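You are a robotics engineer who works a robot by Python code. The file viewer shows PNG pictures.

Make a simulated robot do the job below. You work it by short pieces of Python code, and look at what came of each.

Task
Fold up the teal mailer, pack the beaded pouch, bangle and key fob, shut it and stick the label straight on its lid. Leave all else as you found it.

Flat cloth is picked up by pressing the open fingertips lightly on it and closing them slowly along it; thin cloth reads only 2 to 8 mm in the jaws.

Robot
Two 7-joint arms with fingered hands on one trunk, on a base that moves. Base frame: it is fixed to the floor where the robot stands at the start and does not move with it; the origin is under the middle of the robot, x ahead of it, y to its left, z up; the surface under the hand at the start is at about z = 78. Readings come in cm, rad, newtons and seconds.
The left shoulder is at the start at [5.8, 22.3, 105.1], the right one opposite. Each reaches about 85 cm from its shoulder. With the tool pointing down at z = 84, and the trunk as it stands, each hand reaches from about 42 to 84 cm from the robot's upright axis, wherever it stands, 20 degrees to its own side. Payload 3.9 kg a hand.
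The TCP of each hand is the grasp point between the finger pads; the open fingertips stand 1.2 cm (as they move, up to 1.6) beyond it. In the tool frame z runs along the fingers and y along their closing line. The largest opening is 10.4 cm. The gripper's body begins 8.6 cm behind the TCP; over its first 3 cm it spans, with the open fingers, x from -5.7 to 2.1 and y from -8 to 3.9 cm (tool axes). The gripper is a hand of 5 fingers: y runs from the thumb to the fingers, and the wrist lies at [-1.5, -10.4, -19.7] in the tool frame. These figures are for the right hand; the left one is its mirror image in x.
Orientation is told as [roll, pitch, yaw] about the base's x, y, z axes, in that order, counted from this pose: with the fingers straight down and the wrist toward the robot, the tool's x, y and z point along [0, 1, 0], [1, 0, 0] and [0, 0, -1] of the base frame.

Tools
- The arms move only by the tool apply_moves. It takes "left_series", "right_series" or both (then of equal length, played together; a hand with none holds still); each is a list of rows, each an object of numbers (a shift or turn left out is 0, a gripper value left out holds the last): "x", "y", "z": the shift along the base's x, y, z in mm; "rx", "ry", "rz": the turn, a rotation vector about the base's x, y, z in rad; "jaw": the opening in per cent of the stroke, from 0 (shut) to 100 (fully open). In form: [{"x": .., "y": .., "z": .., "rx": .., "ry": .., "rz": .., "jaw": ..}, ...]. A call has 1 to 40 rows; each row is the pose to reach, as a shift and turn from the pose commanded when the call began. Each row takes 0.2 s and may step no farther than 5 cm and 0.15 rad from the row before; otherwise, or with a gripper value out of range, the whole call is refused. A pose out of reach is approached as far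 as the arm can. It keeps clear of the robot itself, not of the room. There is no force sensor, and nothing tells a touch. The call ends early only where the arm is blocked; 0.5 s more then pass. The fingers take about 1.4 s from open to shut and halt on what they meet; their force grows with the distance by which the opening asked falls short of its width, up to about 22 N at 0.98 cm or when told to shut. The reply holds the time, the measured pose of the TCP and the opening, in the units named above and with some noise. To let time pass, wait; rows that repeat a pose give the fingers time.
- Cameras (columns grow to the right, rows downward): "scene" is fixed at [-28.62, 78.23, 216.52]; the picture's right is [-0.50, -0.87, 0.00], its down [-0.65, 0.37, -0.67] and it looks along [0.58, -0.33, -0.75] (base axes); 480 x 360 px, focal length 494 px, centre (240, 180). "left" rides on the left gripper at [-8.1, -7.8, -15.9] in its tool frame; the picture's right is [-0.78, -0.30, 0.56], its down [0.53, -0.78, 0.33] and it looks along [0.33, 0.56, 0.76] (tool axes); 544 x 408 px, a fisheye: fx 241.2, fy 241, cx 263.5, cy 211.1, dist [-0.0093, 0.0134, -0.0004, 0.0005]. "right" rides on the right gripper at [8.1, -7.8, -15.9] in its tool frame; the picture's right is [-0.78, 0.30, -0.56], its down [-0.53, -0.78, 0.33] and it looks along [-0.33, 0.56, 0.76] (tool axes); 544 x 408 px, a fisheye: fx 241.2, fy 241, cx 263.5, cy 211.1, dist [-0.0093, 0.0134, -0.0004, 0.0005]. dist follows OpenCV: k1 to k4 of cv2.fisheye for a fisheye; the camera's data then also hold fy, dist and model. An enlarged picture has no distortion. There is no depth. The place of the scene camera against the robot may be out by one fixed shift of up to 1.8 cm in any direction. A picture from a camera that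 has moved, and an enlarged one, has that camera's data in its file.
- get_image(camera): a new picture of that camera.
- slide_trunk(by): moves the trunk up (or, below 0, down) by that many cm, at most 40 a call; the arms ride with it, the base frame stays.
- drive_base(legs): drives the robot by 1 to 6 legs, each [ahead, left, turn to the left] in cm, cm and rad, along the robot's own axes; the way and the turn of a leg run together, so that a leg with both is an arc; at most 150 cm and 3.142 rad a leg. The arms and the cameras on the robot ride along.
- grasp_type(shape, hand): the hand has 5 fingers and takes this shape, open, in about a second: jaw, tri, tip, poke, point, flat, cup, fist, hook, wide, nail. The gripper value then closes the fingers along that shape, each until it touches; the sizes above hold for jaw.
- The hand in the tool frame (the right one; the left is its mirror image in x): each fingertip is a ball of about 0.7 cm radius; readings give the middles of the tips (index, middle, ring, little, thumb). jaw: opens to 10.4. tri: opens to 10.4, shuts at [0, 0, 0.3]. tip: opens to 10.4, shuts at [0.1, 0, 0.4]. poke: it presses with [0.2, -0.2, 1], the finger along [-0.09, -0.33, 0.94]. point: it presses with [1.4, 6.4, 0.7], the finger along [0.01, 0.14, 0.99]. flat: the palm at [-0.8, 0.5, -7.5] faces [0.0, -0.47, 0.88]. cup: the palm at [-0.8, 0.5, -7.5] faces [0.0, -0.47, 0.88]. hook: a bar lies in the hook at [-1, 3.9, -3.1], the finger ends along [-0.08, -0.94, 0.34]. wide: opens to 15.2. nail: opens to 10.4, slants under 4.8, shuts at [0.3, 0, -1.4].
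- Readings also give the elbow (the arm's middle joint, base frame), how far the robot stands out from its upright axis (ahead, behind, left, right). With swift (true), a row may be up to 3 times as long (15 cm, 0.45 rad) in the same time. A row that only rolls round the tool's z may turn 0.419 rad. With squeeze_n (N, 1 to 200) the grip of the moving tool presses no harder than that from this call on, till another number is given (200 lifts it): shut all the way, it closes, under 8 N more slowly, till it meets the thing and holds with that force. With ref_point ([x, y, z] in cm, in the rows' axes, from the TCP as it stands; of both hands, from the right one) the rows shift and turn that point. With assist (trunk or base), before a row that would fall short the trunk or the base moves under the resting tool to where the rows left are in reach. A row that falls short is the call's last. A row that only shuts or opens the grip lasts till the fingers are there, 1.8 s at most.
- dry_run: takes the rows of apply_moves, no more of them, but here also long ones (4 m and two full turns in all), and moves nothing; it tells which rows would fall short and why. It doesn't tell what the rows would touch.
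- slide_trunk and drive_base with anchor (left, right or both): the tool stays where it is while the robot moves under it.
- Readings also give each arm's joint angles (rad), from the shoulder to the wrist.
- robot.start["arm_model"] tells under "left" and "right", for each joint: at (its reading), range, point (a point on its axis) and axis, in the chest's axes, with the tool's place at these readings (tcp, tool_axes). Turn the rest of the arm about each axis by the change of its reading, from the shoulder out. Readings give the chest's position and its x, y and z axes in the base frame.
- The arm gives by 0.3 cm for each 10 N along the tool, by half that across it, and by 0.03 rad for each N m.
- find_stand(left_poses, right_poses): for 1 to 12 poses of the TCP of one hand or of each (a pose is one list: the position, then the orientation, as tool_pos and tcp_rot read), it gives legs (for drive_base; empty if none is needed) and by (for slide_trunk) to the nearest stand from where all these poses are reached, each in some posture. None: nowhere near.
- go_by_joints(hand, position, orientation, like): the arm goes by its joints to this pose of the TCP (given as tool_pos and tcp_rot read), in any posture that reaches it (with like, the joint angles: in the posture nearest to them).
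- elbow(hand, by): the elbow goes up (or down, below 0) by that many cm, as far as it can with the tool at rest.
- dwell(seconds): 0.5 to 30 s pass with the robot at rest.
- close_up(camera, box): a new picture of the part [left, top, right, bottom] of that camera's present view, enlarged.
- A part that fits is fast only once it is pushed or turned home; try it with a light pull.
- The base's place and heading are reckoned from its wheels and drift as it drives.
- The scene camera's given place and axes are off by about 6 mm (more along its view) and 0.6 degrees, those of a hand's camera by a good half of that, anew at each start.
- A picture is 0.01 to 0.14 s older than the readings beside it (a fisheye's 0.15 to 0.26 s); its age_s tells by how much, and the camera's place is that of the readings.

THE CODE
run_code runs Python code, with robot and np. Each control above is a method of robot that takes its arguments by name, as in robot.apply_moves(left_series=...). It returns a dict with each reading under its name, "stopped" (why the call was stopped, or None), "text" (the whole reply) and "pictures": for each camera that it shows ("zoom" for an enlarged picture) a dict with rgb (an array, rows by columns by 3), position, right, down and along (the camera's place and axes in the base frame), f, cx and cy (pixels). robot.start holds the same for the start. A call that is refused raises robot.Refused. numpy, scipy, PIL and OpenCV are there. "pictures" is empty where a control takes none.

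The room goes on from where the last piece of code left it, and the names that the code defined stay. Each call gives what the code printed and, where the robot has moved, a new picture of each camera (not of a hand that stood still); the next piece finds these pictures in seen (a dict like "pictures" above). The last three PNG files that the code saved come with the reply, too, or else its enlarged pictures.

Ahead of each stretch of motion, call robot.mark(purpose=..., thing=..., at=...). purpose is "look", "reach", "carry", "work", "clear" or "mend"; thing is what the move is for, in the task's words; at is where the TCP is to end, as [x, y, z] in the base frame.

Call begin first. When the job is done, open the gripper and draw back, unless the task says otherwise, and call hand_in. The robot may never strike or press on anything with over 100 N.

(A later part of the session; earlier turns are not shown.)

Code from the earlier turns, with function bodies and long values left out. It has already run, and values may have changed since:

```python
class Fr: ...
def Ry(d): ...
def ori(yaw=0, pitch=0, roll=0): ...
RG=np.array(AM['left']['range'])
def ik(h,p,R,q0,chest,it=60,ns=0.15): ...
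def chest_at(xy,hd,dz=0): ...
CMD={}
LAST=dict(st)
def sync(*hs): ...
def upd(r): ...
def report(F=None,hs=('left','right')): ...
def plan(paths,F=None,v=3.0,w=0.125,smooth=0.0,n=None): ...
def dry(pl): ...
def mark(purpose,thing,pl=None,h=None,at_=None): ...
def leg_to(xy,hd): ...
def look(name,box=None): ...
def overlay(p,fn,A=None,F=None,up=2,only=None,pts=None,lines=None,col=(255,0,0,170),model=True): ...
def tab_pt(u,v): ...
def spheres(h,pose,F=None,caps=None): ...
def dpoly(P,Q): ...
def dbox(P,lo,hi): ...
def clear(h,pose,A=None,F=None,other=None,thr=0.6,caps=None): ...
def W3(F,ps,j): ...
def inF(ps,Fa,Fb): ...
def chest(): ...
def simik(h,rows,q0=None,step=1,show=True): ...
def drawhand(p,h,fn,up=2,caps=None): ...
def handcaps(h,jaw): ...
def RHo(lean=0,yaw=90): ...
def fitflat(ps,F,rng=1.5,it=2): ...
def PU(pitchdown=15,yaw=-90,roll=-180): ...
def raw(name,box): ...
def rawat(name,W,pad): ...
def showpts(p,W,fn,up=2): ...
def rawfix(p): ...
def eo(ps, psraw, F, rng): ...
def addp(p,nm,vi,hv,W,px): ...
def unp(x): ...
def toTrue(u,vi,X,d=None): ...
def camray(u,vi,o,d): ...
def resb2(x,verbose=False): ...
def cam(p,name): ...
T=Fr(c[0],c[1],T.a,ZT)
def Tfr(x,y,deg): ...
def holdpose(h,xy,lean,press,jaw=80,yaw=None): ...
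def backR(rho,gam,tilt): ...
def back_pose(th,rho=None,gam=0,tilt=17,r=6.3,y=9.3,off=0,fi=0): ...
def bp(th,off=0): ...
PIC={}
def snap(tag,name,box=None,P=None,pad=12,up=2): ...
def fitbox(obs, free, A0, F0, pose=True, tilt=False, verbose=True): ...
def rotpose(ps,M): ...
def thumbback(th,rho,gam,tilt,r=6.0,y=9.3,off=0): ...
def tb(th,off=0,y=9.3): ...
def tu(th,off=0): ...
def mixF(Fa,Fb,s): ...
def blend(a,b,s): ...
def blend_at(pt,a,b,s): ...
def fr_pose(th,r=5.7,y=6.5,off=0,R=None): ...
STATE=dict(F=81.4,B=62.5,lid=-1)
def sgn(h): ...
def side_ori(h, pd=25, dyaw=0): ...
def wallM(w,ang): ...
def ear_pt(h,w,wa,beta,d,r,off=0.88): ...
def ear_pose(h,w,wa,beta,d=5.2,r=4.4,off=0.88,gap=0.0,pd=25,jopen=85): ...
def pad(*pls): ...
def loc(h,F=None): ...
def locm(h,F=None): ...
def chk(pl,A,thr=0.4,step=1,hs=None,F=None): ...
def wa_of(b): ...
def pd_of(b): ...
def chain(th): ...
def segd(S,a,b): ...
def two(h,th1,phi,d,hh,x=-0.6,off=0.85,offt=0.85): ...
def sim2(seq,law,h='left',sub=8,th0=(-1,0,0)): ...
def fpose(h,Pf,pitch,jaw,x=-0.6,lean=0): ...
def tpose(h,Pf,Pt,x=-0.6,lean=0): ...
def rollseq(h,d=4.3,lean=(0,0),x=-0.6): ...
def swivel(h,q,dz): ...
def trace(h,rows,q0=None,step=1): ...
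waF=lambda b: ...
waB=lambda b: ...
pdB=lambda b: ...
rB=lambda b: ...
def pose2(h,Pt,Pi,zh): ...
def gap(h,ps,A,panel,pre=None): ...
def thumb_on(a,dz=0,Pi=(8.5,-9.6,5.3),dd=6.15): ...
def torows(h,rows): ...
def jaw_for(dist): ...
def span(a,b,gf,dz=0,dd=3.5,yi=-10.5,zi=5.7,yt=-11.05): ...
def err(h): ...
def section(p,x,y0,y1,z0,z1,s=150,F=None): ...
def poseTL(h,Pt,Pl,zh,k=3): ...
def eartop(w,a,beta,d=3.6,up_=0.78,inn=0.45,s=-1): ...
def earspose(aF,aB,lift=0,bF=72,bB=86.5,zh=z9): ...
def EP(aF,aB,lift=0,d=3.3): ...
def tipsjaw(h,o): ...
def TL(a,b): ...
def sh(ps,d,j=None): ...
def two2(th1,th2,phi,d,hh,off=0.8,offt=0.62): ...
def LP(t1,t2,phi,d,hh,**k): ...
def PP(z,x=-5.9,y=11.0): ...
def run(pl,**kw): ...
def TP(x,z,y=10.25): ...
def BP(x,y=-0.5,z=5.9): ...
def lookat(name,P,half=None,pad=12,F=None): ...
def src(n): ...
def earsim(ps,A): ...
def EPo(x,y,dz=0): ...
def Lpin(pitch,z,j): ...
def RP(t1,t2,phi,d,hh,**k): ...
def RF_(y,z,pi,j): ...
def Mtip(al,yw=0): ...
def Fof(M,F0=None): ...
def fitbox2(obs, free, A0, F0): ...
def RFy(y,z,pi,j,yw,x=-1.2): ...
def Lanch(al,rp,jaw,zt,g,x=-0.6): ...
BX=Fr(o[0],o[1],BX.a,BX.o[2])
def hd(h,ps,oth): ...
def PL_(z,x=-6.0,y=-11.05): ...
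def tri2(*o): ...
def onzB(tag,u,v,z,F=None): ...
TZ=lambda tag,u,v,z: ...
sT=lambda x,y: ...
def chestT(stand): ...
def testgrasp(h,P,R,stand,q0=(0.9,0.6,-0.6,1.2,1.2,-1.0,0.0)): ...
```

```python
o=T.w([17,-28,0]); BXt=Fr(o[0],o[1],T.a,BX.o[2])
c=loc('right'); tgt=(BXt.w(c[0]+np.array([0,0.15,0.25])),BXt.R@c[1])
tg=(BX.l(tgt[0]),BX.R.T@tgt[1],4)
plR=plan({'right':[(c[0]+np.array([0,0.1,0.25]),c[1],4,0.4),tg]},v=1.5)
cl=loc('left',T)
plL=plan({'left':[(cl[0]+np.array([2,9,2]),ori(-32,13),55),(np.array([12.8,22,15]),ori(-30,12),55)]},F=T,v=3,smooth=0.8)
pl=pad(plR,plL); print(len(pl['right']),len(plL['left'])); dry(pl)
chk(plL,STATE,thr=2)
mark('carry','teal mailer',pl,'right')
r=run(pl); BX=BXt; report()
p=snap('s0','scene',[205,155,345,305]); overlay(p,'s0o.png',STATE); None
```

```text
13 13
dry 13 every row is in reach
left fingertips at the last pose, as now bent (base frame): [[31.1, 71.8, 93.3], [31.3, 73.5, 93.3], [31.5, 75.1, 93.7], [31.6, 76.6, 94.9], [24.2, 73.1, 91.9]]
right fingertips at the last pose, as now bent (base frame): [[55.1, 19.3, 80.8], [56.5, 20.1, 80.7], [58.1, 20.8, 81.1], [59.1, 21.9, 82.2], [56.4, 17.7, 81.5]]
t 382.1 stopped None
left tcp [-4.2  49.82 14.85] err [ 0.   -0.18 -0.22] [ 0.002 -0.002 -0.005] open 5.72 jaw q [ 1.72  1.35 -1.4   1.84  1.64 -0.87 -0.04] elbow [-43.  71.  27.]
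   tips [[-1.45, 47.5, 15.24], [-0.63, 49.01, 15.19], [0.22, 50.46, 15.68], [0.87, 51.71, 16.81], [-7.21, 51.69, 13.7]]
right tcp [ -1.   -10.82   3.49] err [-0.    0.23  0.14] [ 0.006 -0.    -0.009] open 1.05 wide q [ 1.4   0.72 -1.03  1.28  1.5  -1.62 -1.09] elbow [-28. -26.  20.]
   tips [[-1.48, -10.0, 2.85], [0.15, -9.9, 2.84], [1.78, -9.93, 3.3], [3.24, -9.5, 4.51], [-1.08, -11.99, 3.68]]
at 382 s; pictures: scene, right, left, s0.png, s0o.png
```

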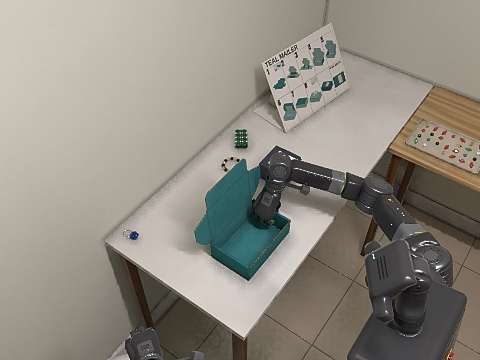

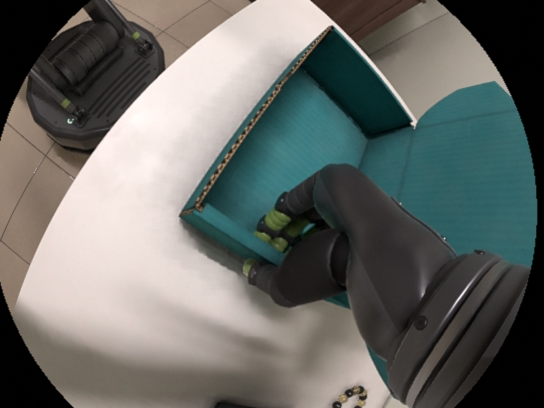

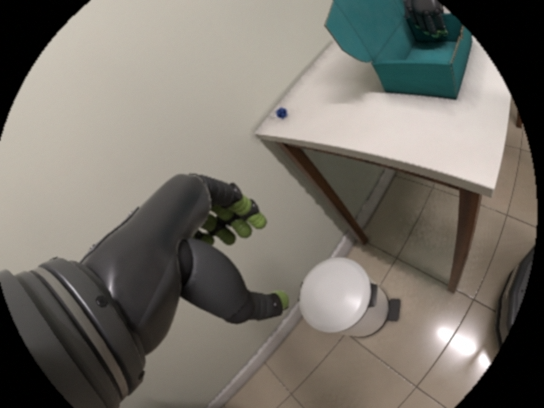

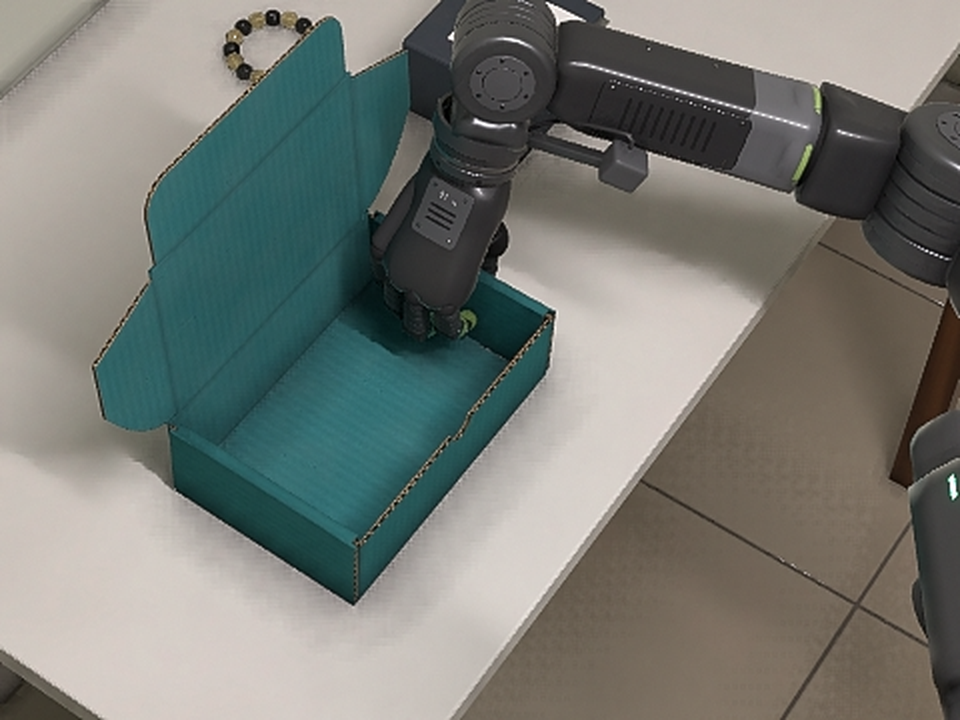

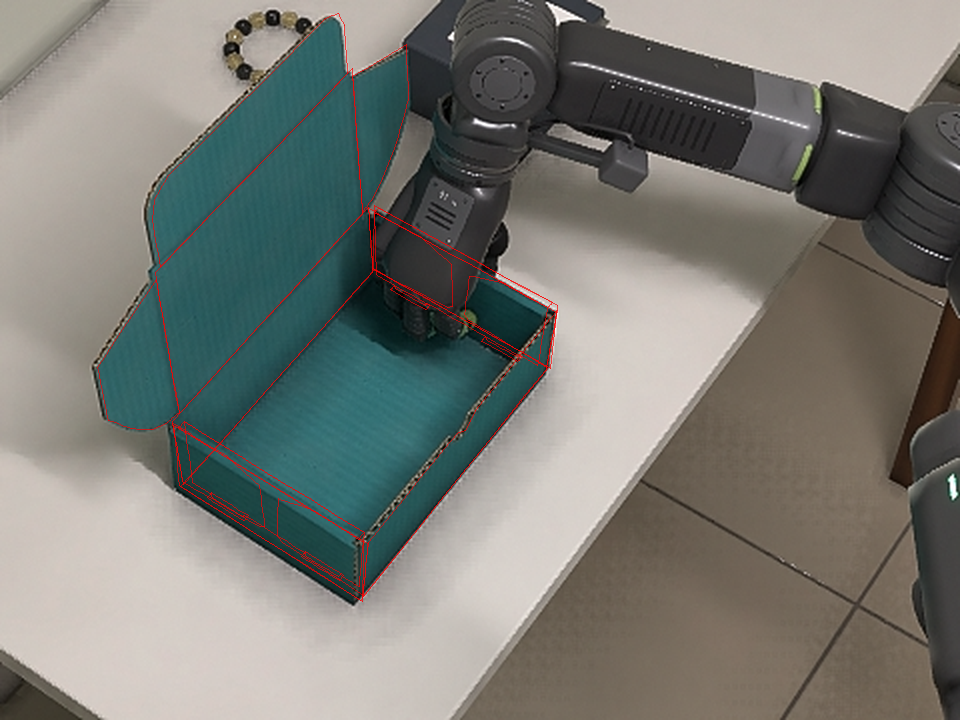

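```python
p=snap('card','scene',[240,15,360,140])
p0=look('scene'); PIC['full']=p0
for n,(u,v) in dict(bl=(286,132),br=(349,88),back=(253,108)).items(): print(n,onzB('full',2*u,2*v,0,T).round(1))
for z in (14,17,20): print(z,onzB('full',2*262,2*62,z,T).round(1),onzB('full',2*331,2*23,z,T).round(1))
Rpo=ori(35,4)@Ry(-15)
c=loc('right',T)
wr=[(c[0]+np.array([0,0,0.3]),c[1],24,0.4),(c[0]+np.array([0,-0.2,6.5]),blend(c,(c[0],ori(90,-5)),1)[1],30),(np.array([15,-44,13]),blend(c,(c[0],Rpo),0.6)[1],55),(np.array([15,-48,14]),Rpo,72)]
plR=plan({'right':wr},F=T,v=2.5,smooth=0.7); print(len(plR['right']))
chk(plR,STATE,thr=0.5); dry(plR)
d=T.R@np.array([14.2,-19.9,0])
for u in np.linspace(0,1,8):
    for h,x in (('right',plR['right'][-1]),('left',(*CMD['left'],55))):
        cc=clear(h,(x[0]+d*u,x[1],x[2]),STATE,thr=4.5)
        if cc: print(round(u,2),h,cc)
```

```text
bl [ 37.  -80.9   0. ]
br [  29.6 -121.5    0. ]
back [ 56.6 -85.4   0. ]
14 [ 61.3 -98.5  14. ] [  52.5 -142.6   14. ]
17 [ 58.9 -94.9  17. ] [  50.3 -138.    17. ]
20 [ 56.6 -91.3  20. ] [  48.2 -133.3   20. ]
14
0 right ['eFR:td 0.3', 'oR:td 0.0', 'sR:t1 0.1', 'iR:f0d 0.1']
dry 14 every row is in reach
right fingertips at the last pose, as now bent (base frame): [[59.0, 11.3, 91.7], [60.3, 10.6, 92.0], [61.5, 9.7, 92.8], [62.4, 9.1, 94.4], [58.2, 9.3, 91.8]]
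0.71 right ['disp:td 4.4']
at 382 s; pictures: scene, card.png
```

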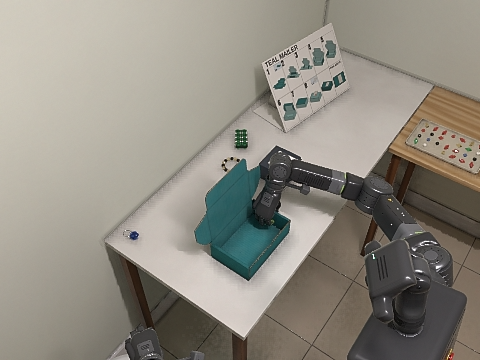

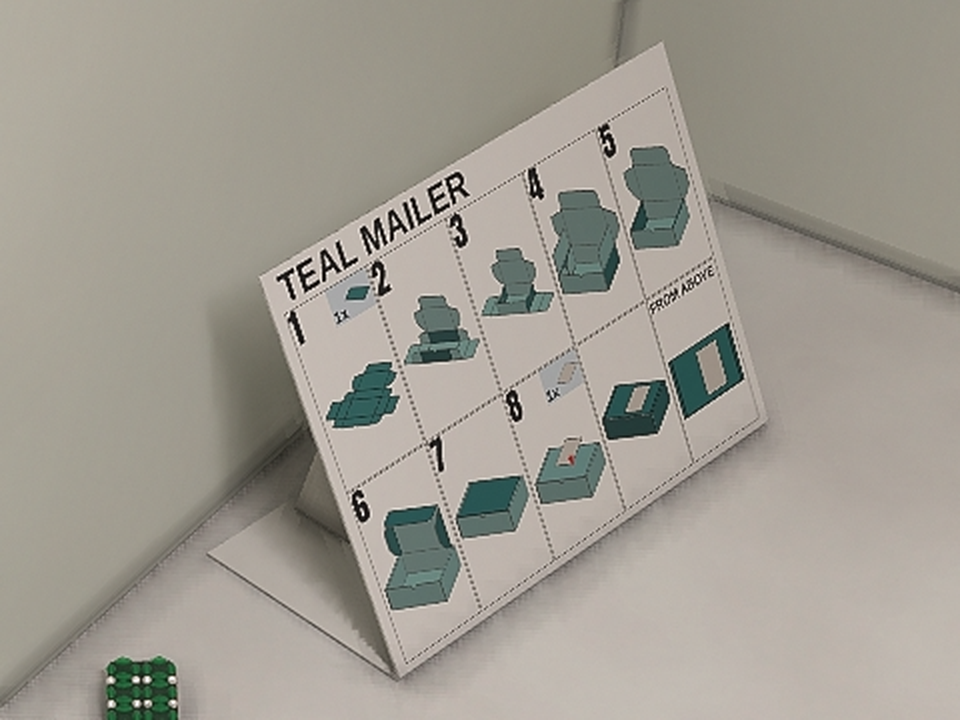

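```python
mark('clear','teal mailer',plR,'right')
r=run(plR,squeeze_n=200); report()
p=snap('s0','scene',[245,205,295,250])
leg=leg_to(sT(-27,-31),T.a); print(np.round(leg,3))
robot.mark(purpose='reach',thing='beaded pouch',at=[round(float(a),1) for a in CMD['right'][0]+d])
# a view of fixed things before the drive, to find the base's drift afterwards
PIC['pre']=look('scene')
r=upd(robot.drive_base(legs=[leg])); print(r['stopped']); sync('left','right'); report(T)
print(T.l(np.r_[LAST['robot x, y, heading'][:2],0]).round(2),LAST['robot x, y, heading'][2]-T.a)
p=snap('s1','scene',[205,155,345,305]); overlay(p,'s1.png',STATE); None
```

```text
t 385.9 stopped None
left tcp [-4.15 49.84 14.79] err [ 0.05 -0.16 -0.28] [ 0.004 -0.001 -0.005] open 5.72 jaw q [ 1.72  1.35 -1.4   1.84  1.64 -0.87 -0.04] elbow [-43.  71.  27.]
   tips [[-1.41, 47.52, 15.17], [-0.59, 49.04, 15.12], [0.27, 50.48, 15.61], [0.91, 51.73, 16.75], [-7.17, 51.72, 13.64]]
right tcp [ -2.14 -19.78  14.02] err [-0.14  0.22 -0.05] [ 0.001  0.002 -0.004] open 7.56 wide q [ 1.28  1.19 -0.8   1.78  1.33 -1.19 -0.18] elbow [-40. -35.  22.]
   tips [[1.21, -16.91, 13.82], [2.21, -18.3, 14.26], [3.1, -19.47, 15.09], [3.37, -20.46, 16.7], [-5.81, -22.29, 13.42]]
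[ 14.185 -19.919   0.   ]
None
t 388.4 stopped None
left tcp [26.53  1.94 14.81] err [0. 0. 0.] [0. 0. 0.] open 5.72 jaw q [ 1.72  1.35 -1.4   1.83  1.64 -0.88 -0.04] elbow [-13.  23.  27.]
   tips [[29.28, -0.38, 15.18], [30.1, 1.13, 15.13], [30.95, 2.57, 15.62], [31.6, 3.83, 16.75], [23.51, 3.8, 13.67]]
right tcp [ 28.58 -67.71  13.87] err [0. 0. 0.] [0. 0. 0.] open 7.56 wide q [ 1.28  1.19 -0.8   1.77  1.33 -1.19 -0.18] elbow [ -9. -83.  22.]
   tips [[31.94, -64.85, 13.68], [32.93, -66.24, 14.11], [33.82, -67.42, 14.94], [34.09, -68.41, 16.54], [24.9, -70.2, 13.26]]
[-27.01 -31.   -78.12] -0.0010963252425993941
at 388 s; pictures: scene, right, left, s0.png, s1.png
```

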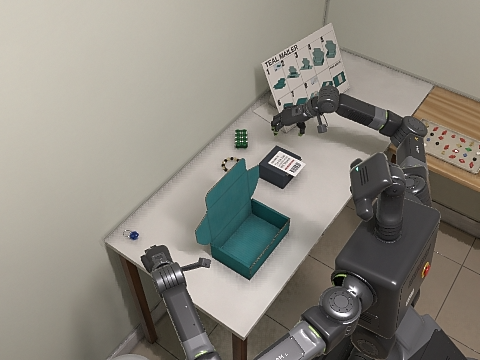

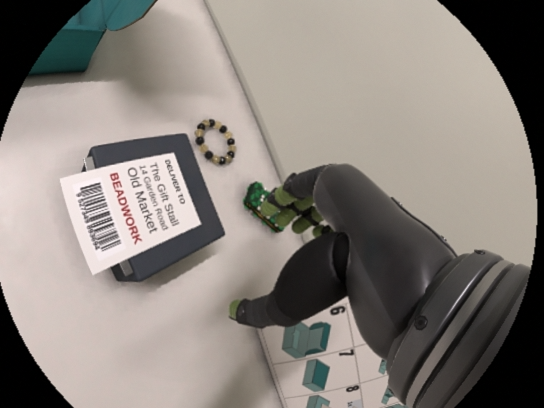

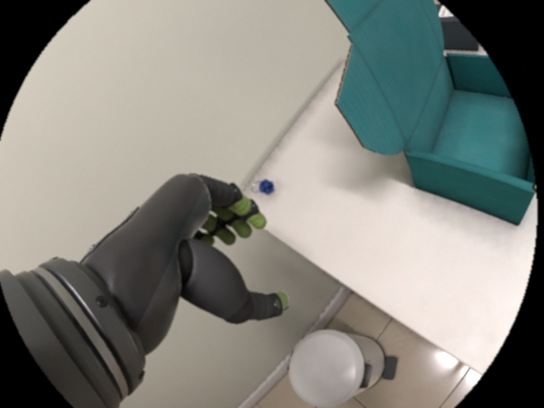

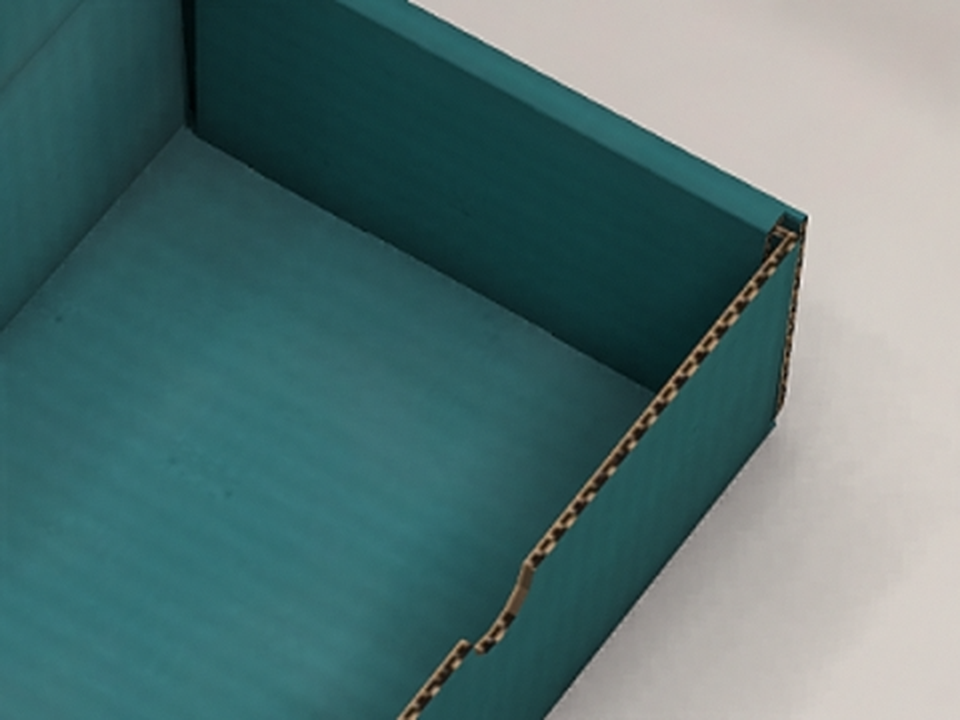

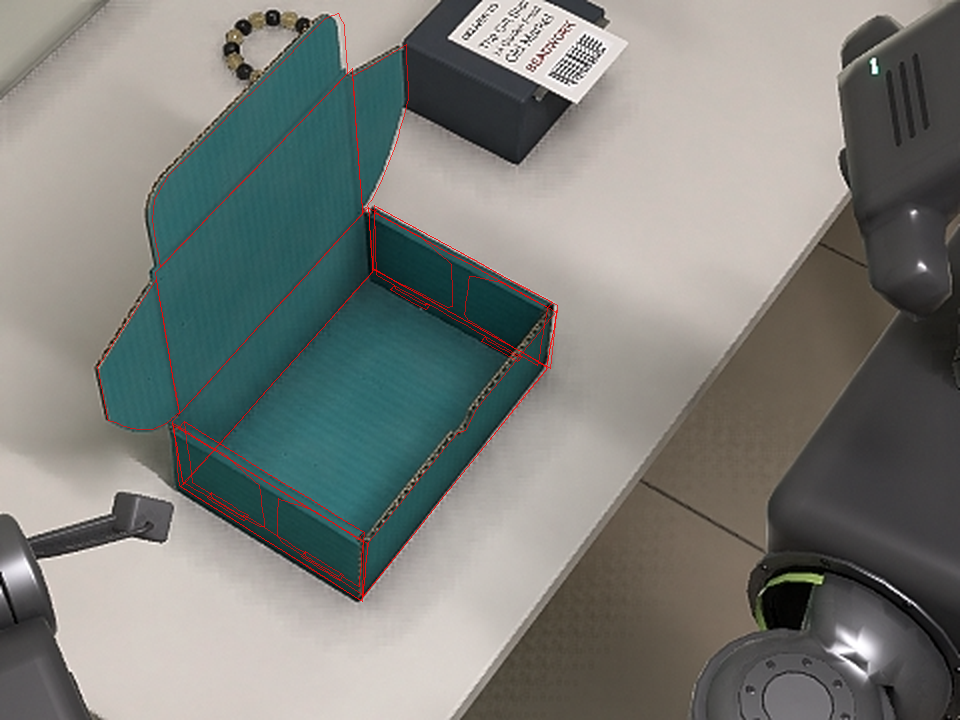

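```python
p=snap('r1','right',[170,100,330,260]); 
overlay(p,'r1.png',model=False,F=T,pts=[(45.5,-55.4,0.7),(41.3,-50.1,0.7),(46.2,-50.7,0.7),(40.8,-54.9,0.7),(48,-61.1,0.4),(44.1,-63.9,0.4),(32.2,-54.1,0),(31.9,-53.7,7.5),(32,-65.5,7.5)])
p=snap('l1','left',[235,155,295,215])
overlay(p,'l1.png',model=False,F=T,pts=[(50.2,-6.8,1.6),(53.2,-6.4,1.0),(58,0,0)])
p=snap('l2','left',[330,0,544,240]); overlay(p,'l2.png',STATE); None
```

```text
at 388 s; pictures: r1.png, l1.png, l2.png
```

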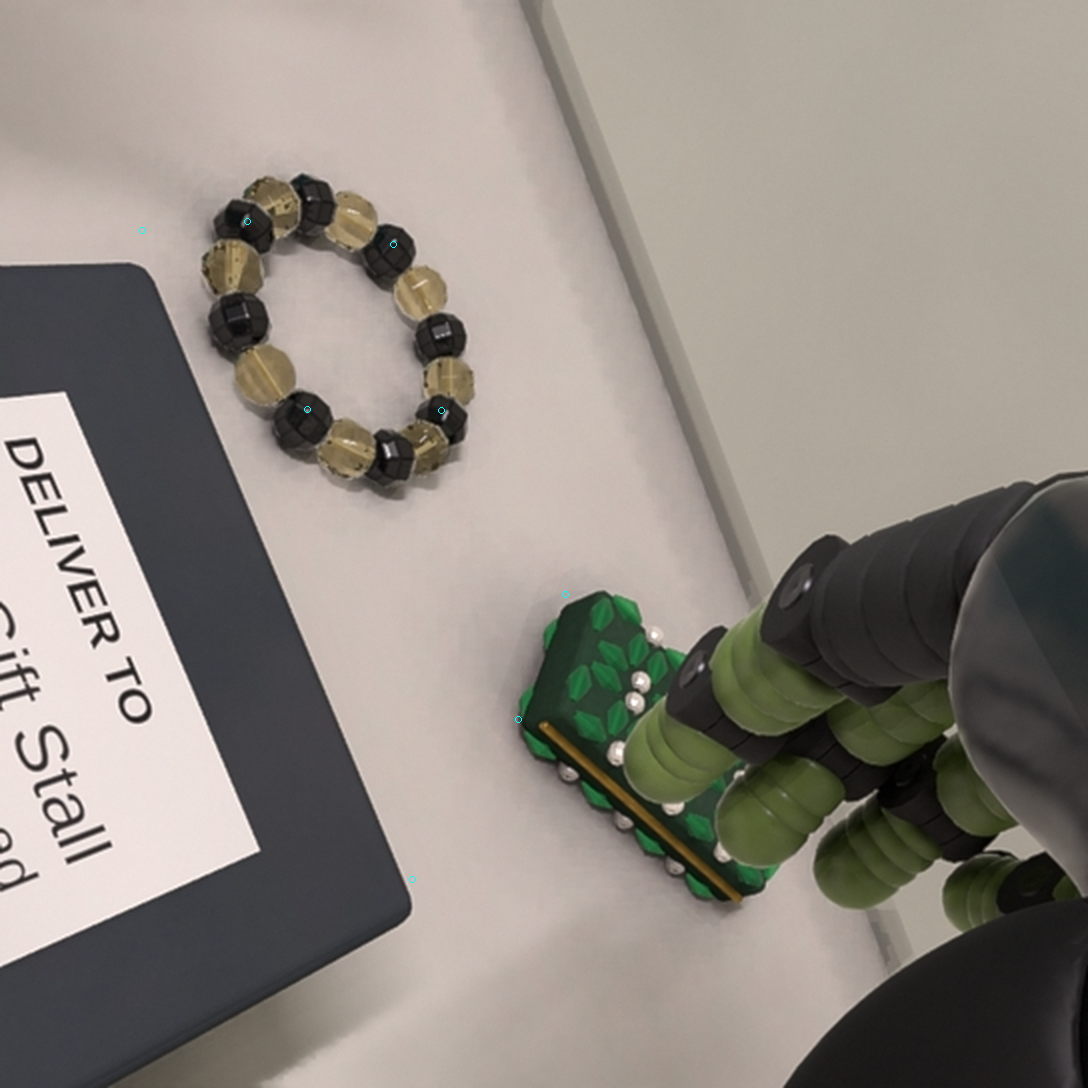

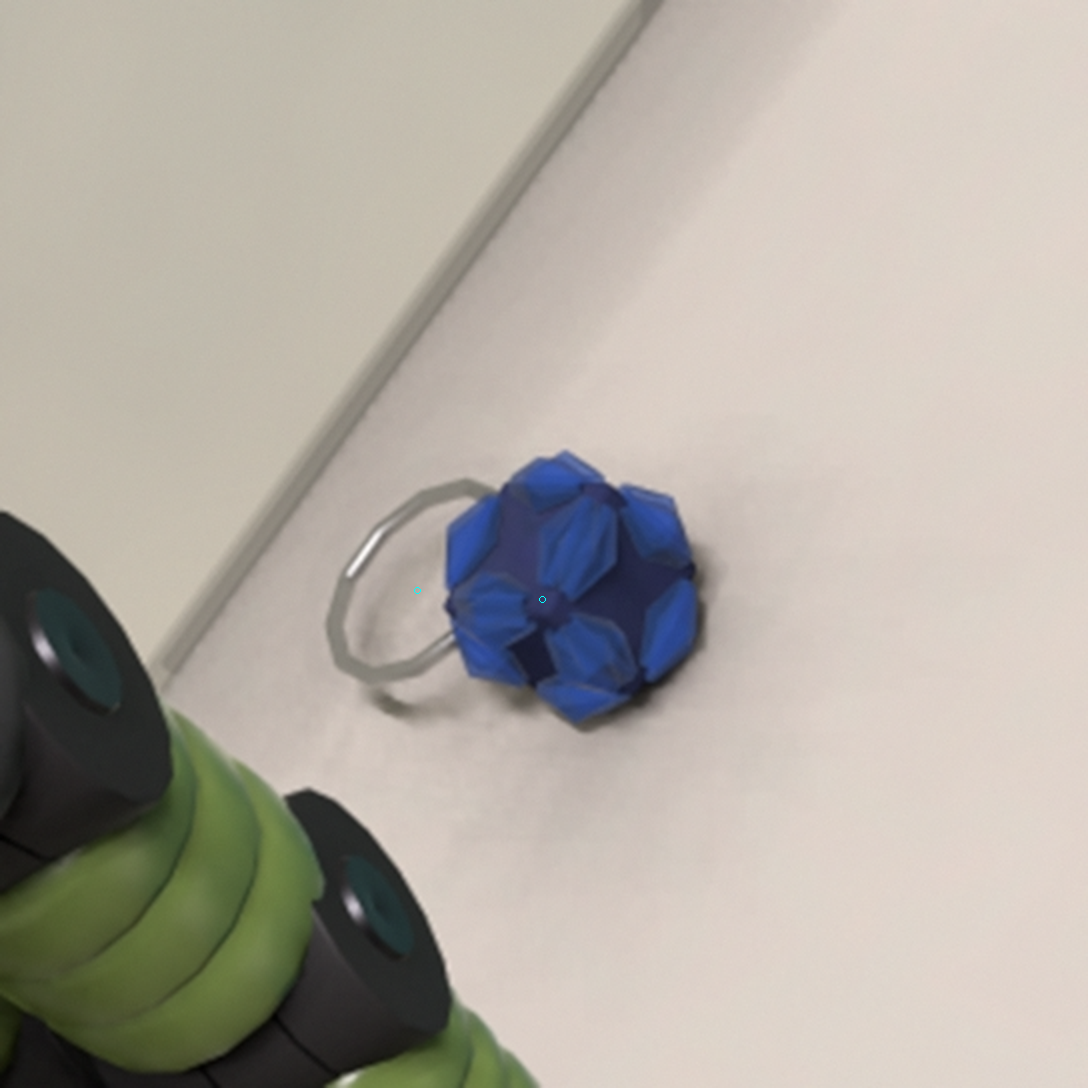

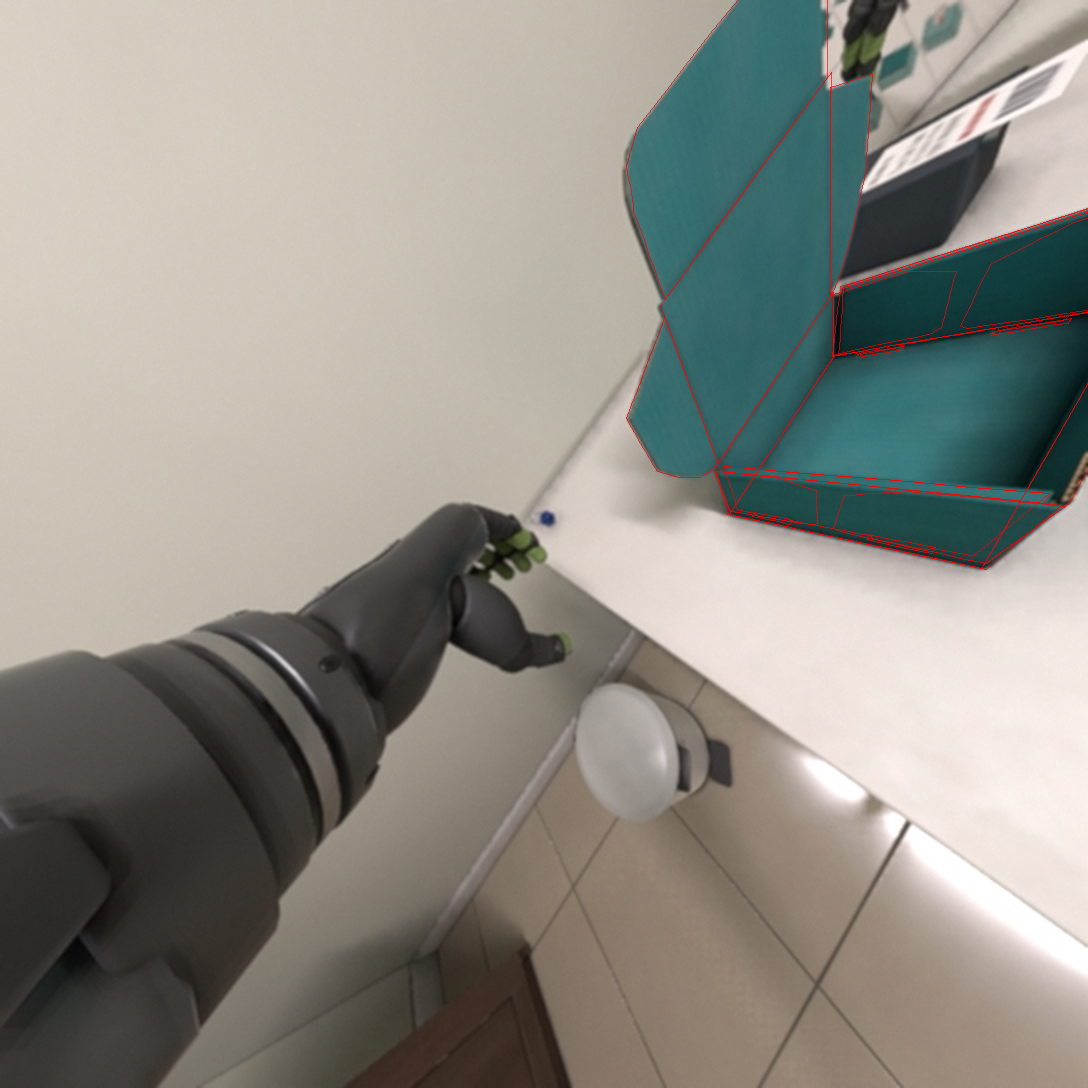

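```python
for nm,o in dict(b1=(('pouch',358,465),('r1',442,420)),b2=(('pouch',366,620),('r1',243,226)),b3=(('pouch',254,541),('r1',389,254)),b4=(('pouch',468,536),('r1',303,421)),
                 pearl=(('pouch',538,257),('r1',618,752)),pearl2=(('pouch',408,257),('r1',655,635)),zip=(('pouch',547,319),('r1',544,725)),fob=(('fob',535,380),('l1',572,590)),ring=(('fob',368,322),('l1',425,580))).items():
    X,e=tri2(*o); print(nm,T.l(X).round(2),e)
p=snap('lab_r','right',[50,120,230,300])
p=snap('lab_s','scene',[252,138,316,194])
```

```text
b1 [ 45.69 -55.57   0.43] [0.01 0.01]
b2 [ 41.33 -50.15   0.55] [0.05 0.05]
b3 [ 46.28 -50.86   0.46] [0.07 0.07]
b4 [ 40.93 -55.08   0.36] [0.07 0.07]
pearl [ 45.8  -65.7    1.77] [0.05 0.05]
pearl2 [ 49.2  -63.1    1.91] [0.06 0.06]
zip [ 44.42 -64.26   0.84] [0.05 0.05]
fob [50.59 -7.12  0.99] [0.09 0.09]
ring [53.25 -6.49  0.93] [0.09 0.09]
at 388 s; pictures: lab_r.png, lab_s.png
```

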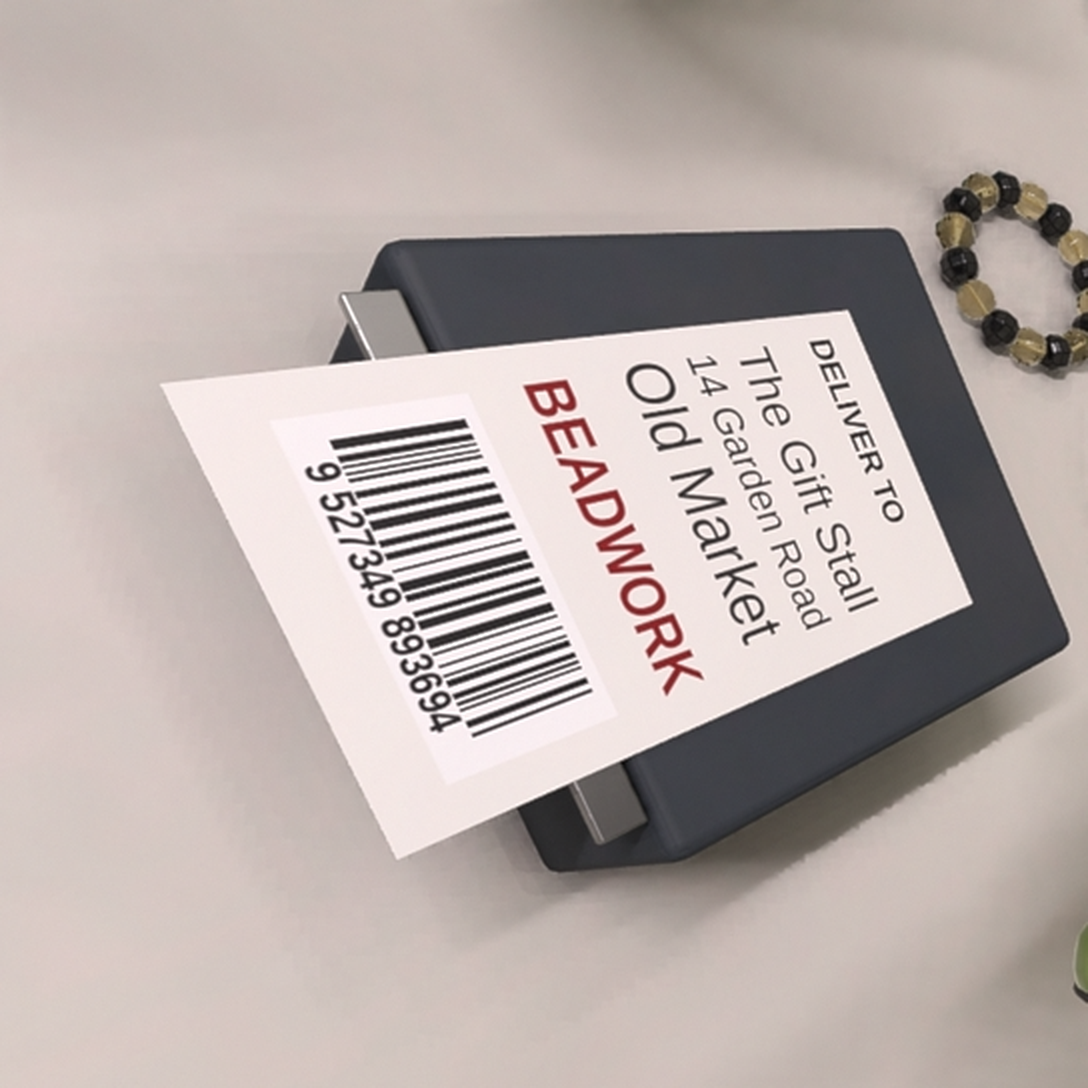

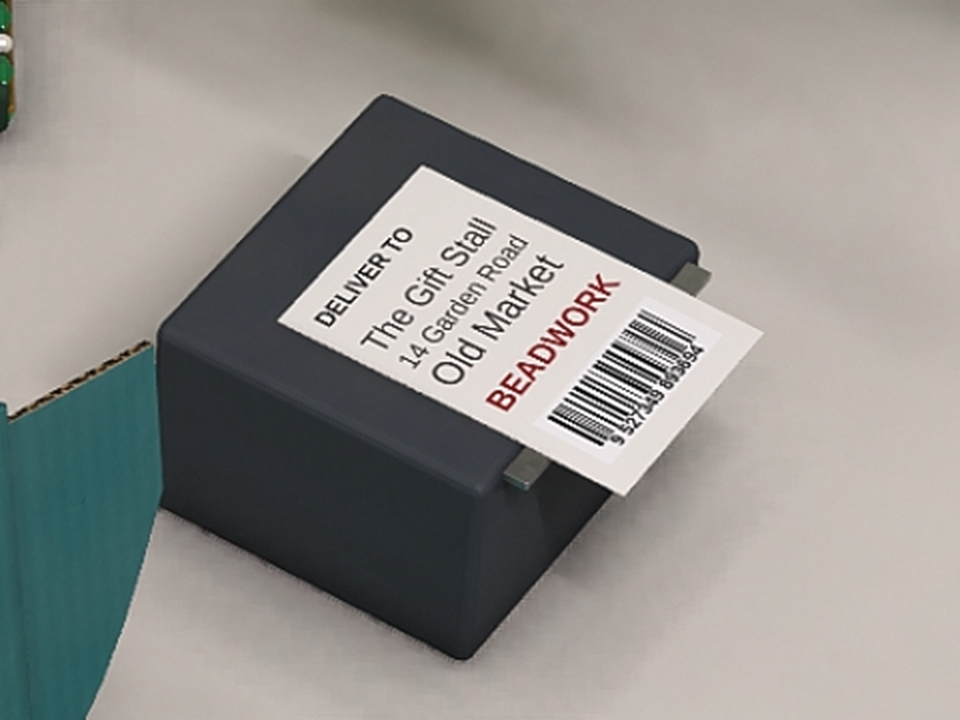

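```python
LB={}
for nm,o in dict(farL=(('lab_s',278,321),('lab_r',849,310)),farR=(('lab_s',422,165),('lab_r',973,603)),nearR=(('lab_s',766,332),('lab_r',398,859)),nearL=(('lab_s',626,496),('lab_r',160,384)),
   barL=(('lab_s',526,486),('lab_r',339,295)),barR=(('lab_s',712,272),('lab_r',600,842)),topL=(('lab_s',482,490),('lab_r',392,243)),botR=(('lab_s',160,330),('lab_r',897,230))).items():
    X,e=tri2(*o); LB[nm]=T.l(X); print(nm,T.l(X).round(2),e)
for nm,(u,v,z) in dict(b1=(442,420,0.7),b2=(243,226,0.7),b3=(389,254,0.7),b4=(303,421,0.7),pearl=(618,752,2.1),pearl2=(655,635,2.1),zip0=(544,725,1.1),zip1=(742,900,1.1)).items(): print(nm,onzB('r1',u,v,z,T).round(2))
print('fob',onzB('l1',572,590,1.5,T).round(2))
```

```text
farL [ 29.47 -56.23   7.31] [0.08 0.08]
farR [ 29.66 -64.01   7.11] [0.08 0.08]
nearR [ 17.94 -63.97   7.31] [0.18 0.18]
nearL [ 17.87 -56.31   7.33] [0.17 0.17]
barL [ 20.34 -55.09   7.21] [0.19 0.19]
barR [ 20.42 -65.16   7.21] [0.2 0.2]
topL [ 21.29 -54.24   7.23] [0.14 0.14]
botR [ 32.06 -54.14   7.11] [0.1 0.1]
b1 [ 45.39 -55.65   0.7 ]
b2 [ 41.1  -50.22   0.7 ]
b3 [ 45.88 -50.97   0.7 ]
b4 [ 40.5  -55.17   0.7 ]
pearl [ 45.46 -65.69   2.1 ]
pearl2 [ 49.04 -63.13   2.1 ]
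zip0 [ 44.19 -64.27   1.1 ]
zip1 [ 49.68 -71.48   1.1 ]
fob [49.98 -7.07  1.5 ]
at 388 s; pictures: none, as the robot has not moved
```

```python
DISP=((17.8,-66.0,0),(32.3,-54.0,7.6))
Rpo=ori(37,2)@Ry(-12)
gp=np.array([48.7,-66.3,1.4])
print((gp+tipsjaw('right',7.5)@Rpo.T).round(2).tolist())
plR=plan({'right':[(np.array([42,-66.8,11.5]),Rpo,72),(gp+[-0.5,0,5.5],Rpo,72),(gp+[0,0,1.5],Rpo,72,2.0),(gp,Rpo,72,1.0)]},F=T,v=3,smooth=0.8)
chk(plR,STATE,thr=1.0); dry(plR)
mark('reach','beaded pouch',plR)
r=run(plR); report(T,hs=('right',))
if not r.get('bad'):
    p=snap('r1','right',[190,130,380,350])
```

```text
[[51.95, -63.2, 1.11], [52.95, -64.55, 1.39], [53.95, -65.74, 2.13], [54.49, -66.82, 3.78], [45.13, -69.05, 1.02]]
10 right ['table:td 0.7']
11 right ['table:td 0.2']
dry 12 every row is in reach
right fingertips at the last pose, as now bent (base frame): [[98.7, 11.7, 79.3], [100.2, 10.9, 79.7], [101.6, 10.2, 80.4], [102.4, 9.5, 81.9], [95.0, 3.6, 79.2]]
t 391.9 stopped None
right tcp [ 48.66 -66.48   1.47] err [-0.04 -0.18  0.07] [ 0.    -0.001 -0.007] open 7.56 wide q [ 1.51  0.42 -0.82  0.37  1.29 -0.99 -0.97] elbow [  8. -65.  21.]
   tips [[52.08, -63.37, 1.16], [52.96, -64.84, 1.5], [53.94, -66.01, 2.25], [54.33, -67.02, 3.82], [45.05, -69.1, 1.01]]
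at 392 s; pictures: scene, right, r1.png
```

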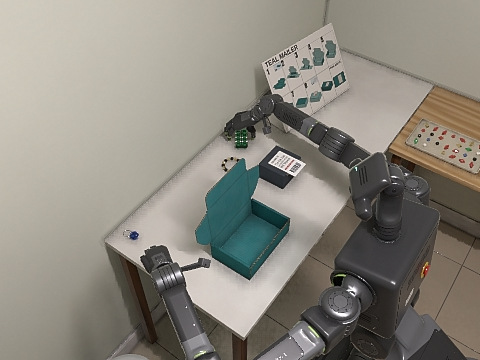

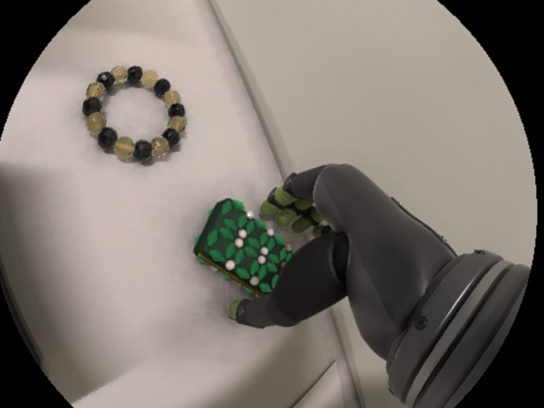

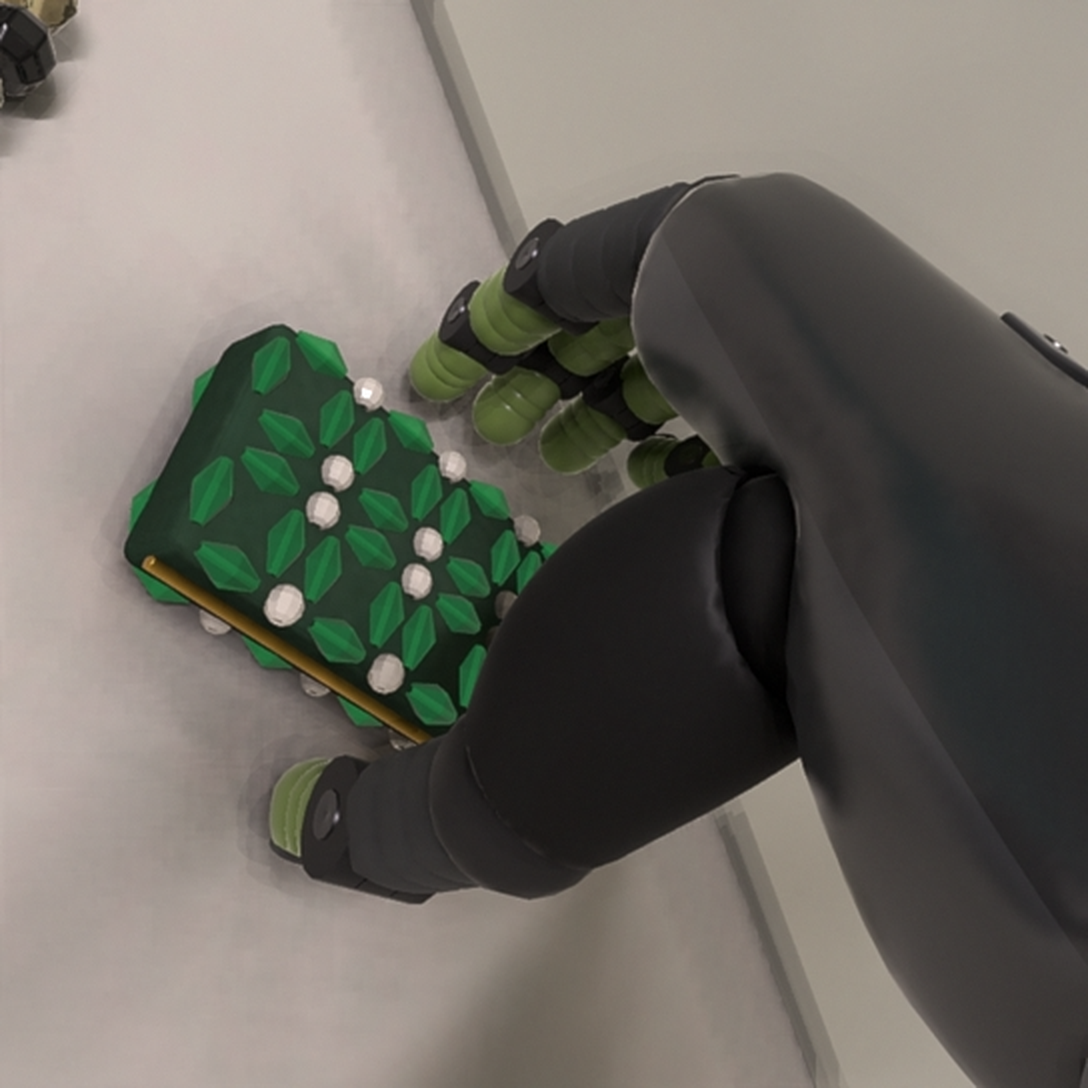

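```python
p=snap('r2','right',[70,50,200,180])
pl=plan({'right':[(gp,Rpo,20)]},F=T,n=1)
mark('reach','beaded pouch',pl)
r=run(pl,squeeze_n=10); report(T,hs=('right',))
Rpl=ori(88,-6)@Ry(-12)
dp=np.array([17.5,-34.1,1.85])
wr=[(gp+[-0.5,0,3],Rpo,20,1.5),(np.array([42,-64.5,11]),blend((gp,Rpo),(gp,Rpl),0.1)[1],20),(np.array([24,-56,13]),blend((gp,Rpo),(gp,Rpl),0.55)[1],20),(np.array([17.5,-46,12.5]),blend((gp,Rpo),(gp,Rpl),0.85)[1],20),(dp+[0,0,9.5],Rpl,20),(dp+[0,0,2],Rpl,20,2.0),(dp,Rpl,20,0.8)]
plR=plan({'right':wr},F=T,v=3,smooth=0.9); print(len(plR['right']))
chk({'right':[(a,b,50) for a,b,c in plR['right']]},STATE,thr=0.9); print(clear('right',W3(T,(dp,Rpl),62),STATE,thr=1.0)); dry(plR)
```

```text
t 393.3 stopped None
right tcp [ 48.64 -66.47   1.45] err [-0.06 -0.17  0.05] [ 0.     0.002 -0.006] open 4.26 wide q [ 1.51  0.42 -0.82  0.36  1.29 -0.99 -0.97] elbow [  8. -65.  21.]
   tips [[50.57, -64.44, 1.1], [51.47, -65.88, 1.37], [52.39, -67.15, 2.1], [52.83, -68.15, 3.6], [46.04, -68.34, 1.0]]
27
21 right ['sR:td 0.7', 'iR:td 0.7']
22 right ['oR:t1 0.7', 'sR:t1 0.1', 'iR:t1 0.1']
23 right ['eFR:t1 0.6', 'eBR:t1 0.7', 'oR:t1 0.6', 'sR:t1 0.1', 'iR:t1 -0.0']
24 right ['eFR:t1 0.4', 'eBR:t1 0.6', 'oR:t1 0.6', 'sR:t1 0.1', 'iR:t1 -0.0']
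25 right ['table:f0d 0.6', 'base:f0d 0.5', 'eFR:t1 0.4', 'eBR:t1 0.6', 'oR:t1 0.6', 'sR:t1 0.2', 'iR:t1 -0.0']
26 right ['table:f0d 0.2', 'base:f0d 0.1', 'eFR:t1 0.4', 'eBR:t1 0.6', 'oR:t1 0.6', 'sR:t1 0.2', 'iR:t1 -0.0']
['table:f0d 0.2', 'base:f0d 0.1', 'eFR:t1 -0.1', 'eBR:t1 0.2', 'oR:t1 0.1', 'sR:t1 -0.1', 'iR:t1 -0.5']
dry 27 every row is in reach
right fingertips at the last pose, as now bent (base frame): [[53.7, 26.1, 79.3], [55.3, 26.7, 79.7], [56.7, 27.4, 80.3], [57.8, 27.7, 81.9], [56.5, 20.7, 80.1]]
at 393 s; pictures: scene, right, r2.png
```

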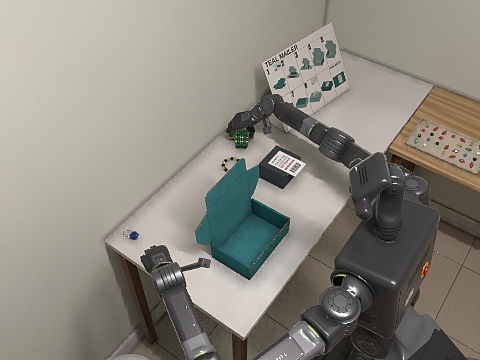

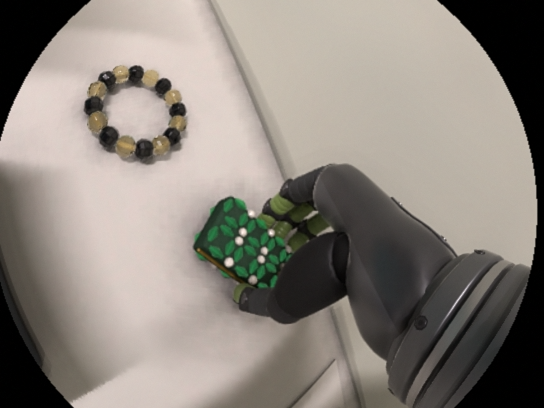

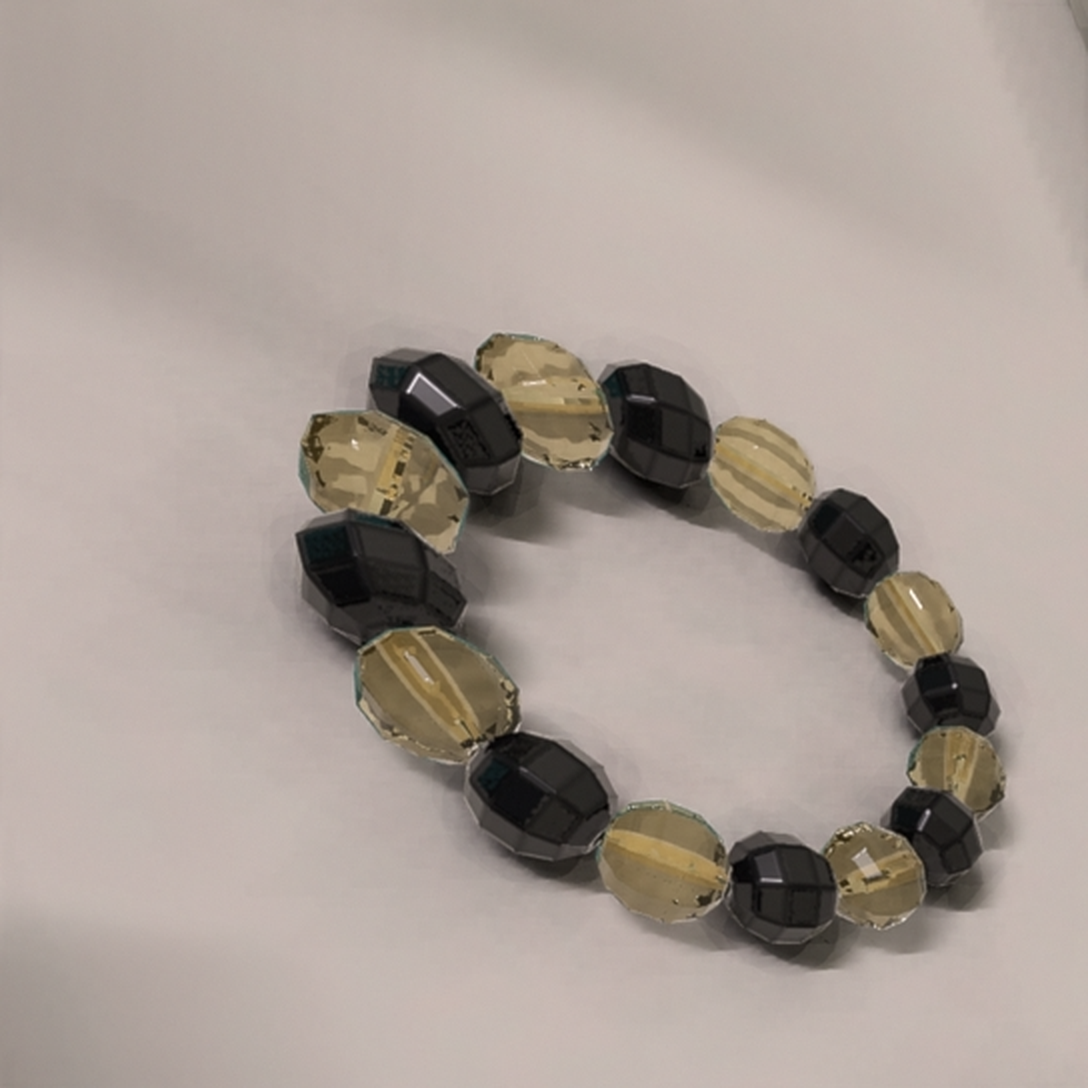

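```python
Rpl=ori(88,-9)@Ry(-12)
dp=np.array([17.3,-33.7,2.05])
print(clear('right',W3(T,(dp,Rpl),53),STATE,thr=1.0))
wr=[(gp+[-0.5,0,3],Rpo,20,1.5),(np.array([42,-64.5,11]),blend((gp,Rpo),(gp,Rpl),0.1)[1],20),(np.array([24,-56,13]),blend((gp,Rpo),(gp,Rpl),0.55)[1],20),(np.array([17.3,-46,12.5]),blend((gp,Rpo),(gp,Rpl),0.85)[1],20),(dp+[0,0.8,9.5],Rpl,20),(dp+[0,0.2,2],Rpl,20,2.0),(dp,Rpl,20,0.8)]
plR=plan({'right':wr},F=T,v=3,smooth=0.9)
mark('carry','beaded pouch',plR)
r=run(plR); report(hs=('right',))
p=snap('s1','scene',[205,185,305,285])
bb=[onzB('r2',u,v,0.7,T) for u,v in [(447,420),(657,425),(848,542),(950,697),(932,836),(782,888),(540,796),(380,580)]]; print(np.mean(bb,0).round(2))
```

```text
['table:f0d 0.3', 'base:f0d 0.1', 'eFR:t1 0.7', 'oR:t1 1.0', 'sR:t1 0.8', 'iR:t1 0.4']
t 399.8 stopped None
right tcp [ 0.21 -5.83  2.32] err [-0.09 -0.13  0.2 ] [ 0.003  0.003 -0.003] open 4.16 wide q [ 1.28  0.54 -1.15  1.97  1.22 -1.34 -0.32] elbow [-12. -41.  15.]
   tips [[-0.26, -3.29, 1.43], [1.52, -3.32, 1.76], [2.96, -3.08, 2.45], [4.18, -3.41, 3.97], [0.14, -9.16, 2.52]]
[ 43.   -53.01   0.7 ]
at 400 s; pictures: scene, right, s1.png
```

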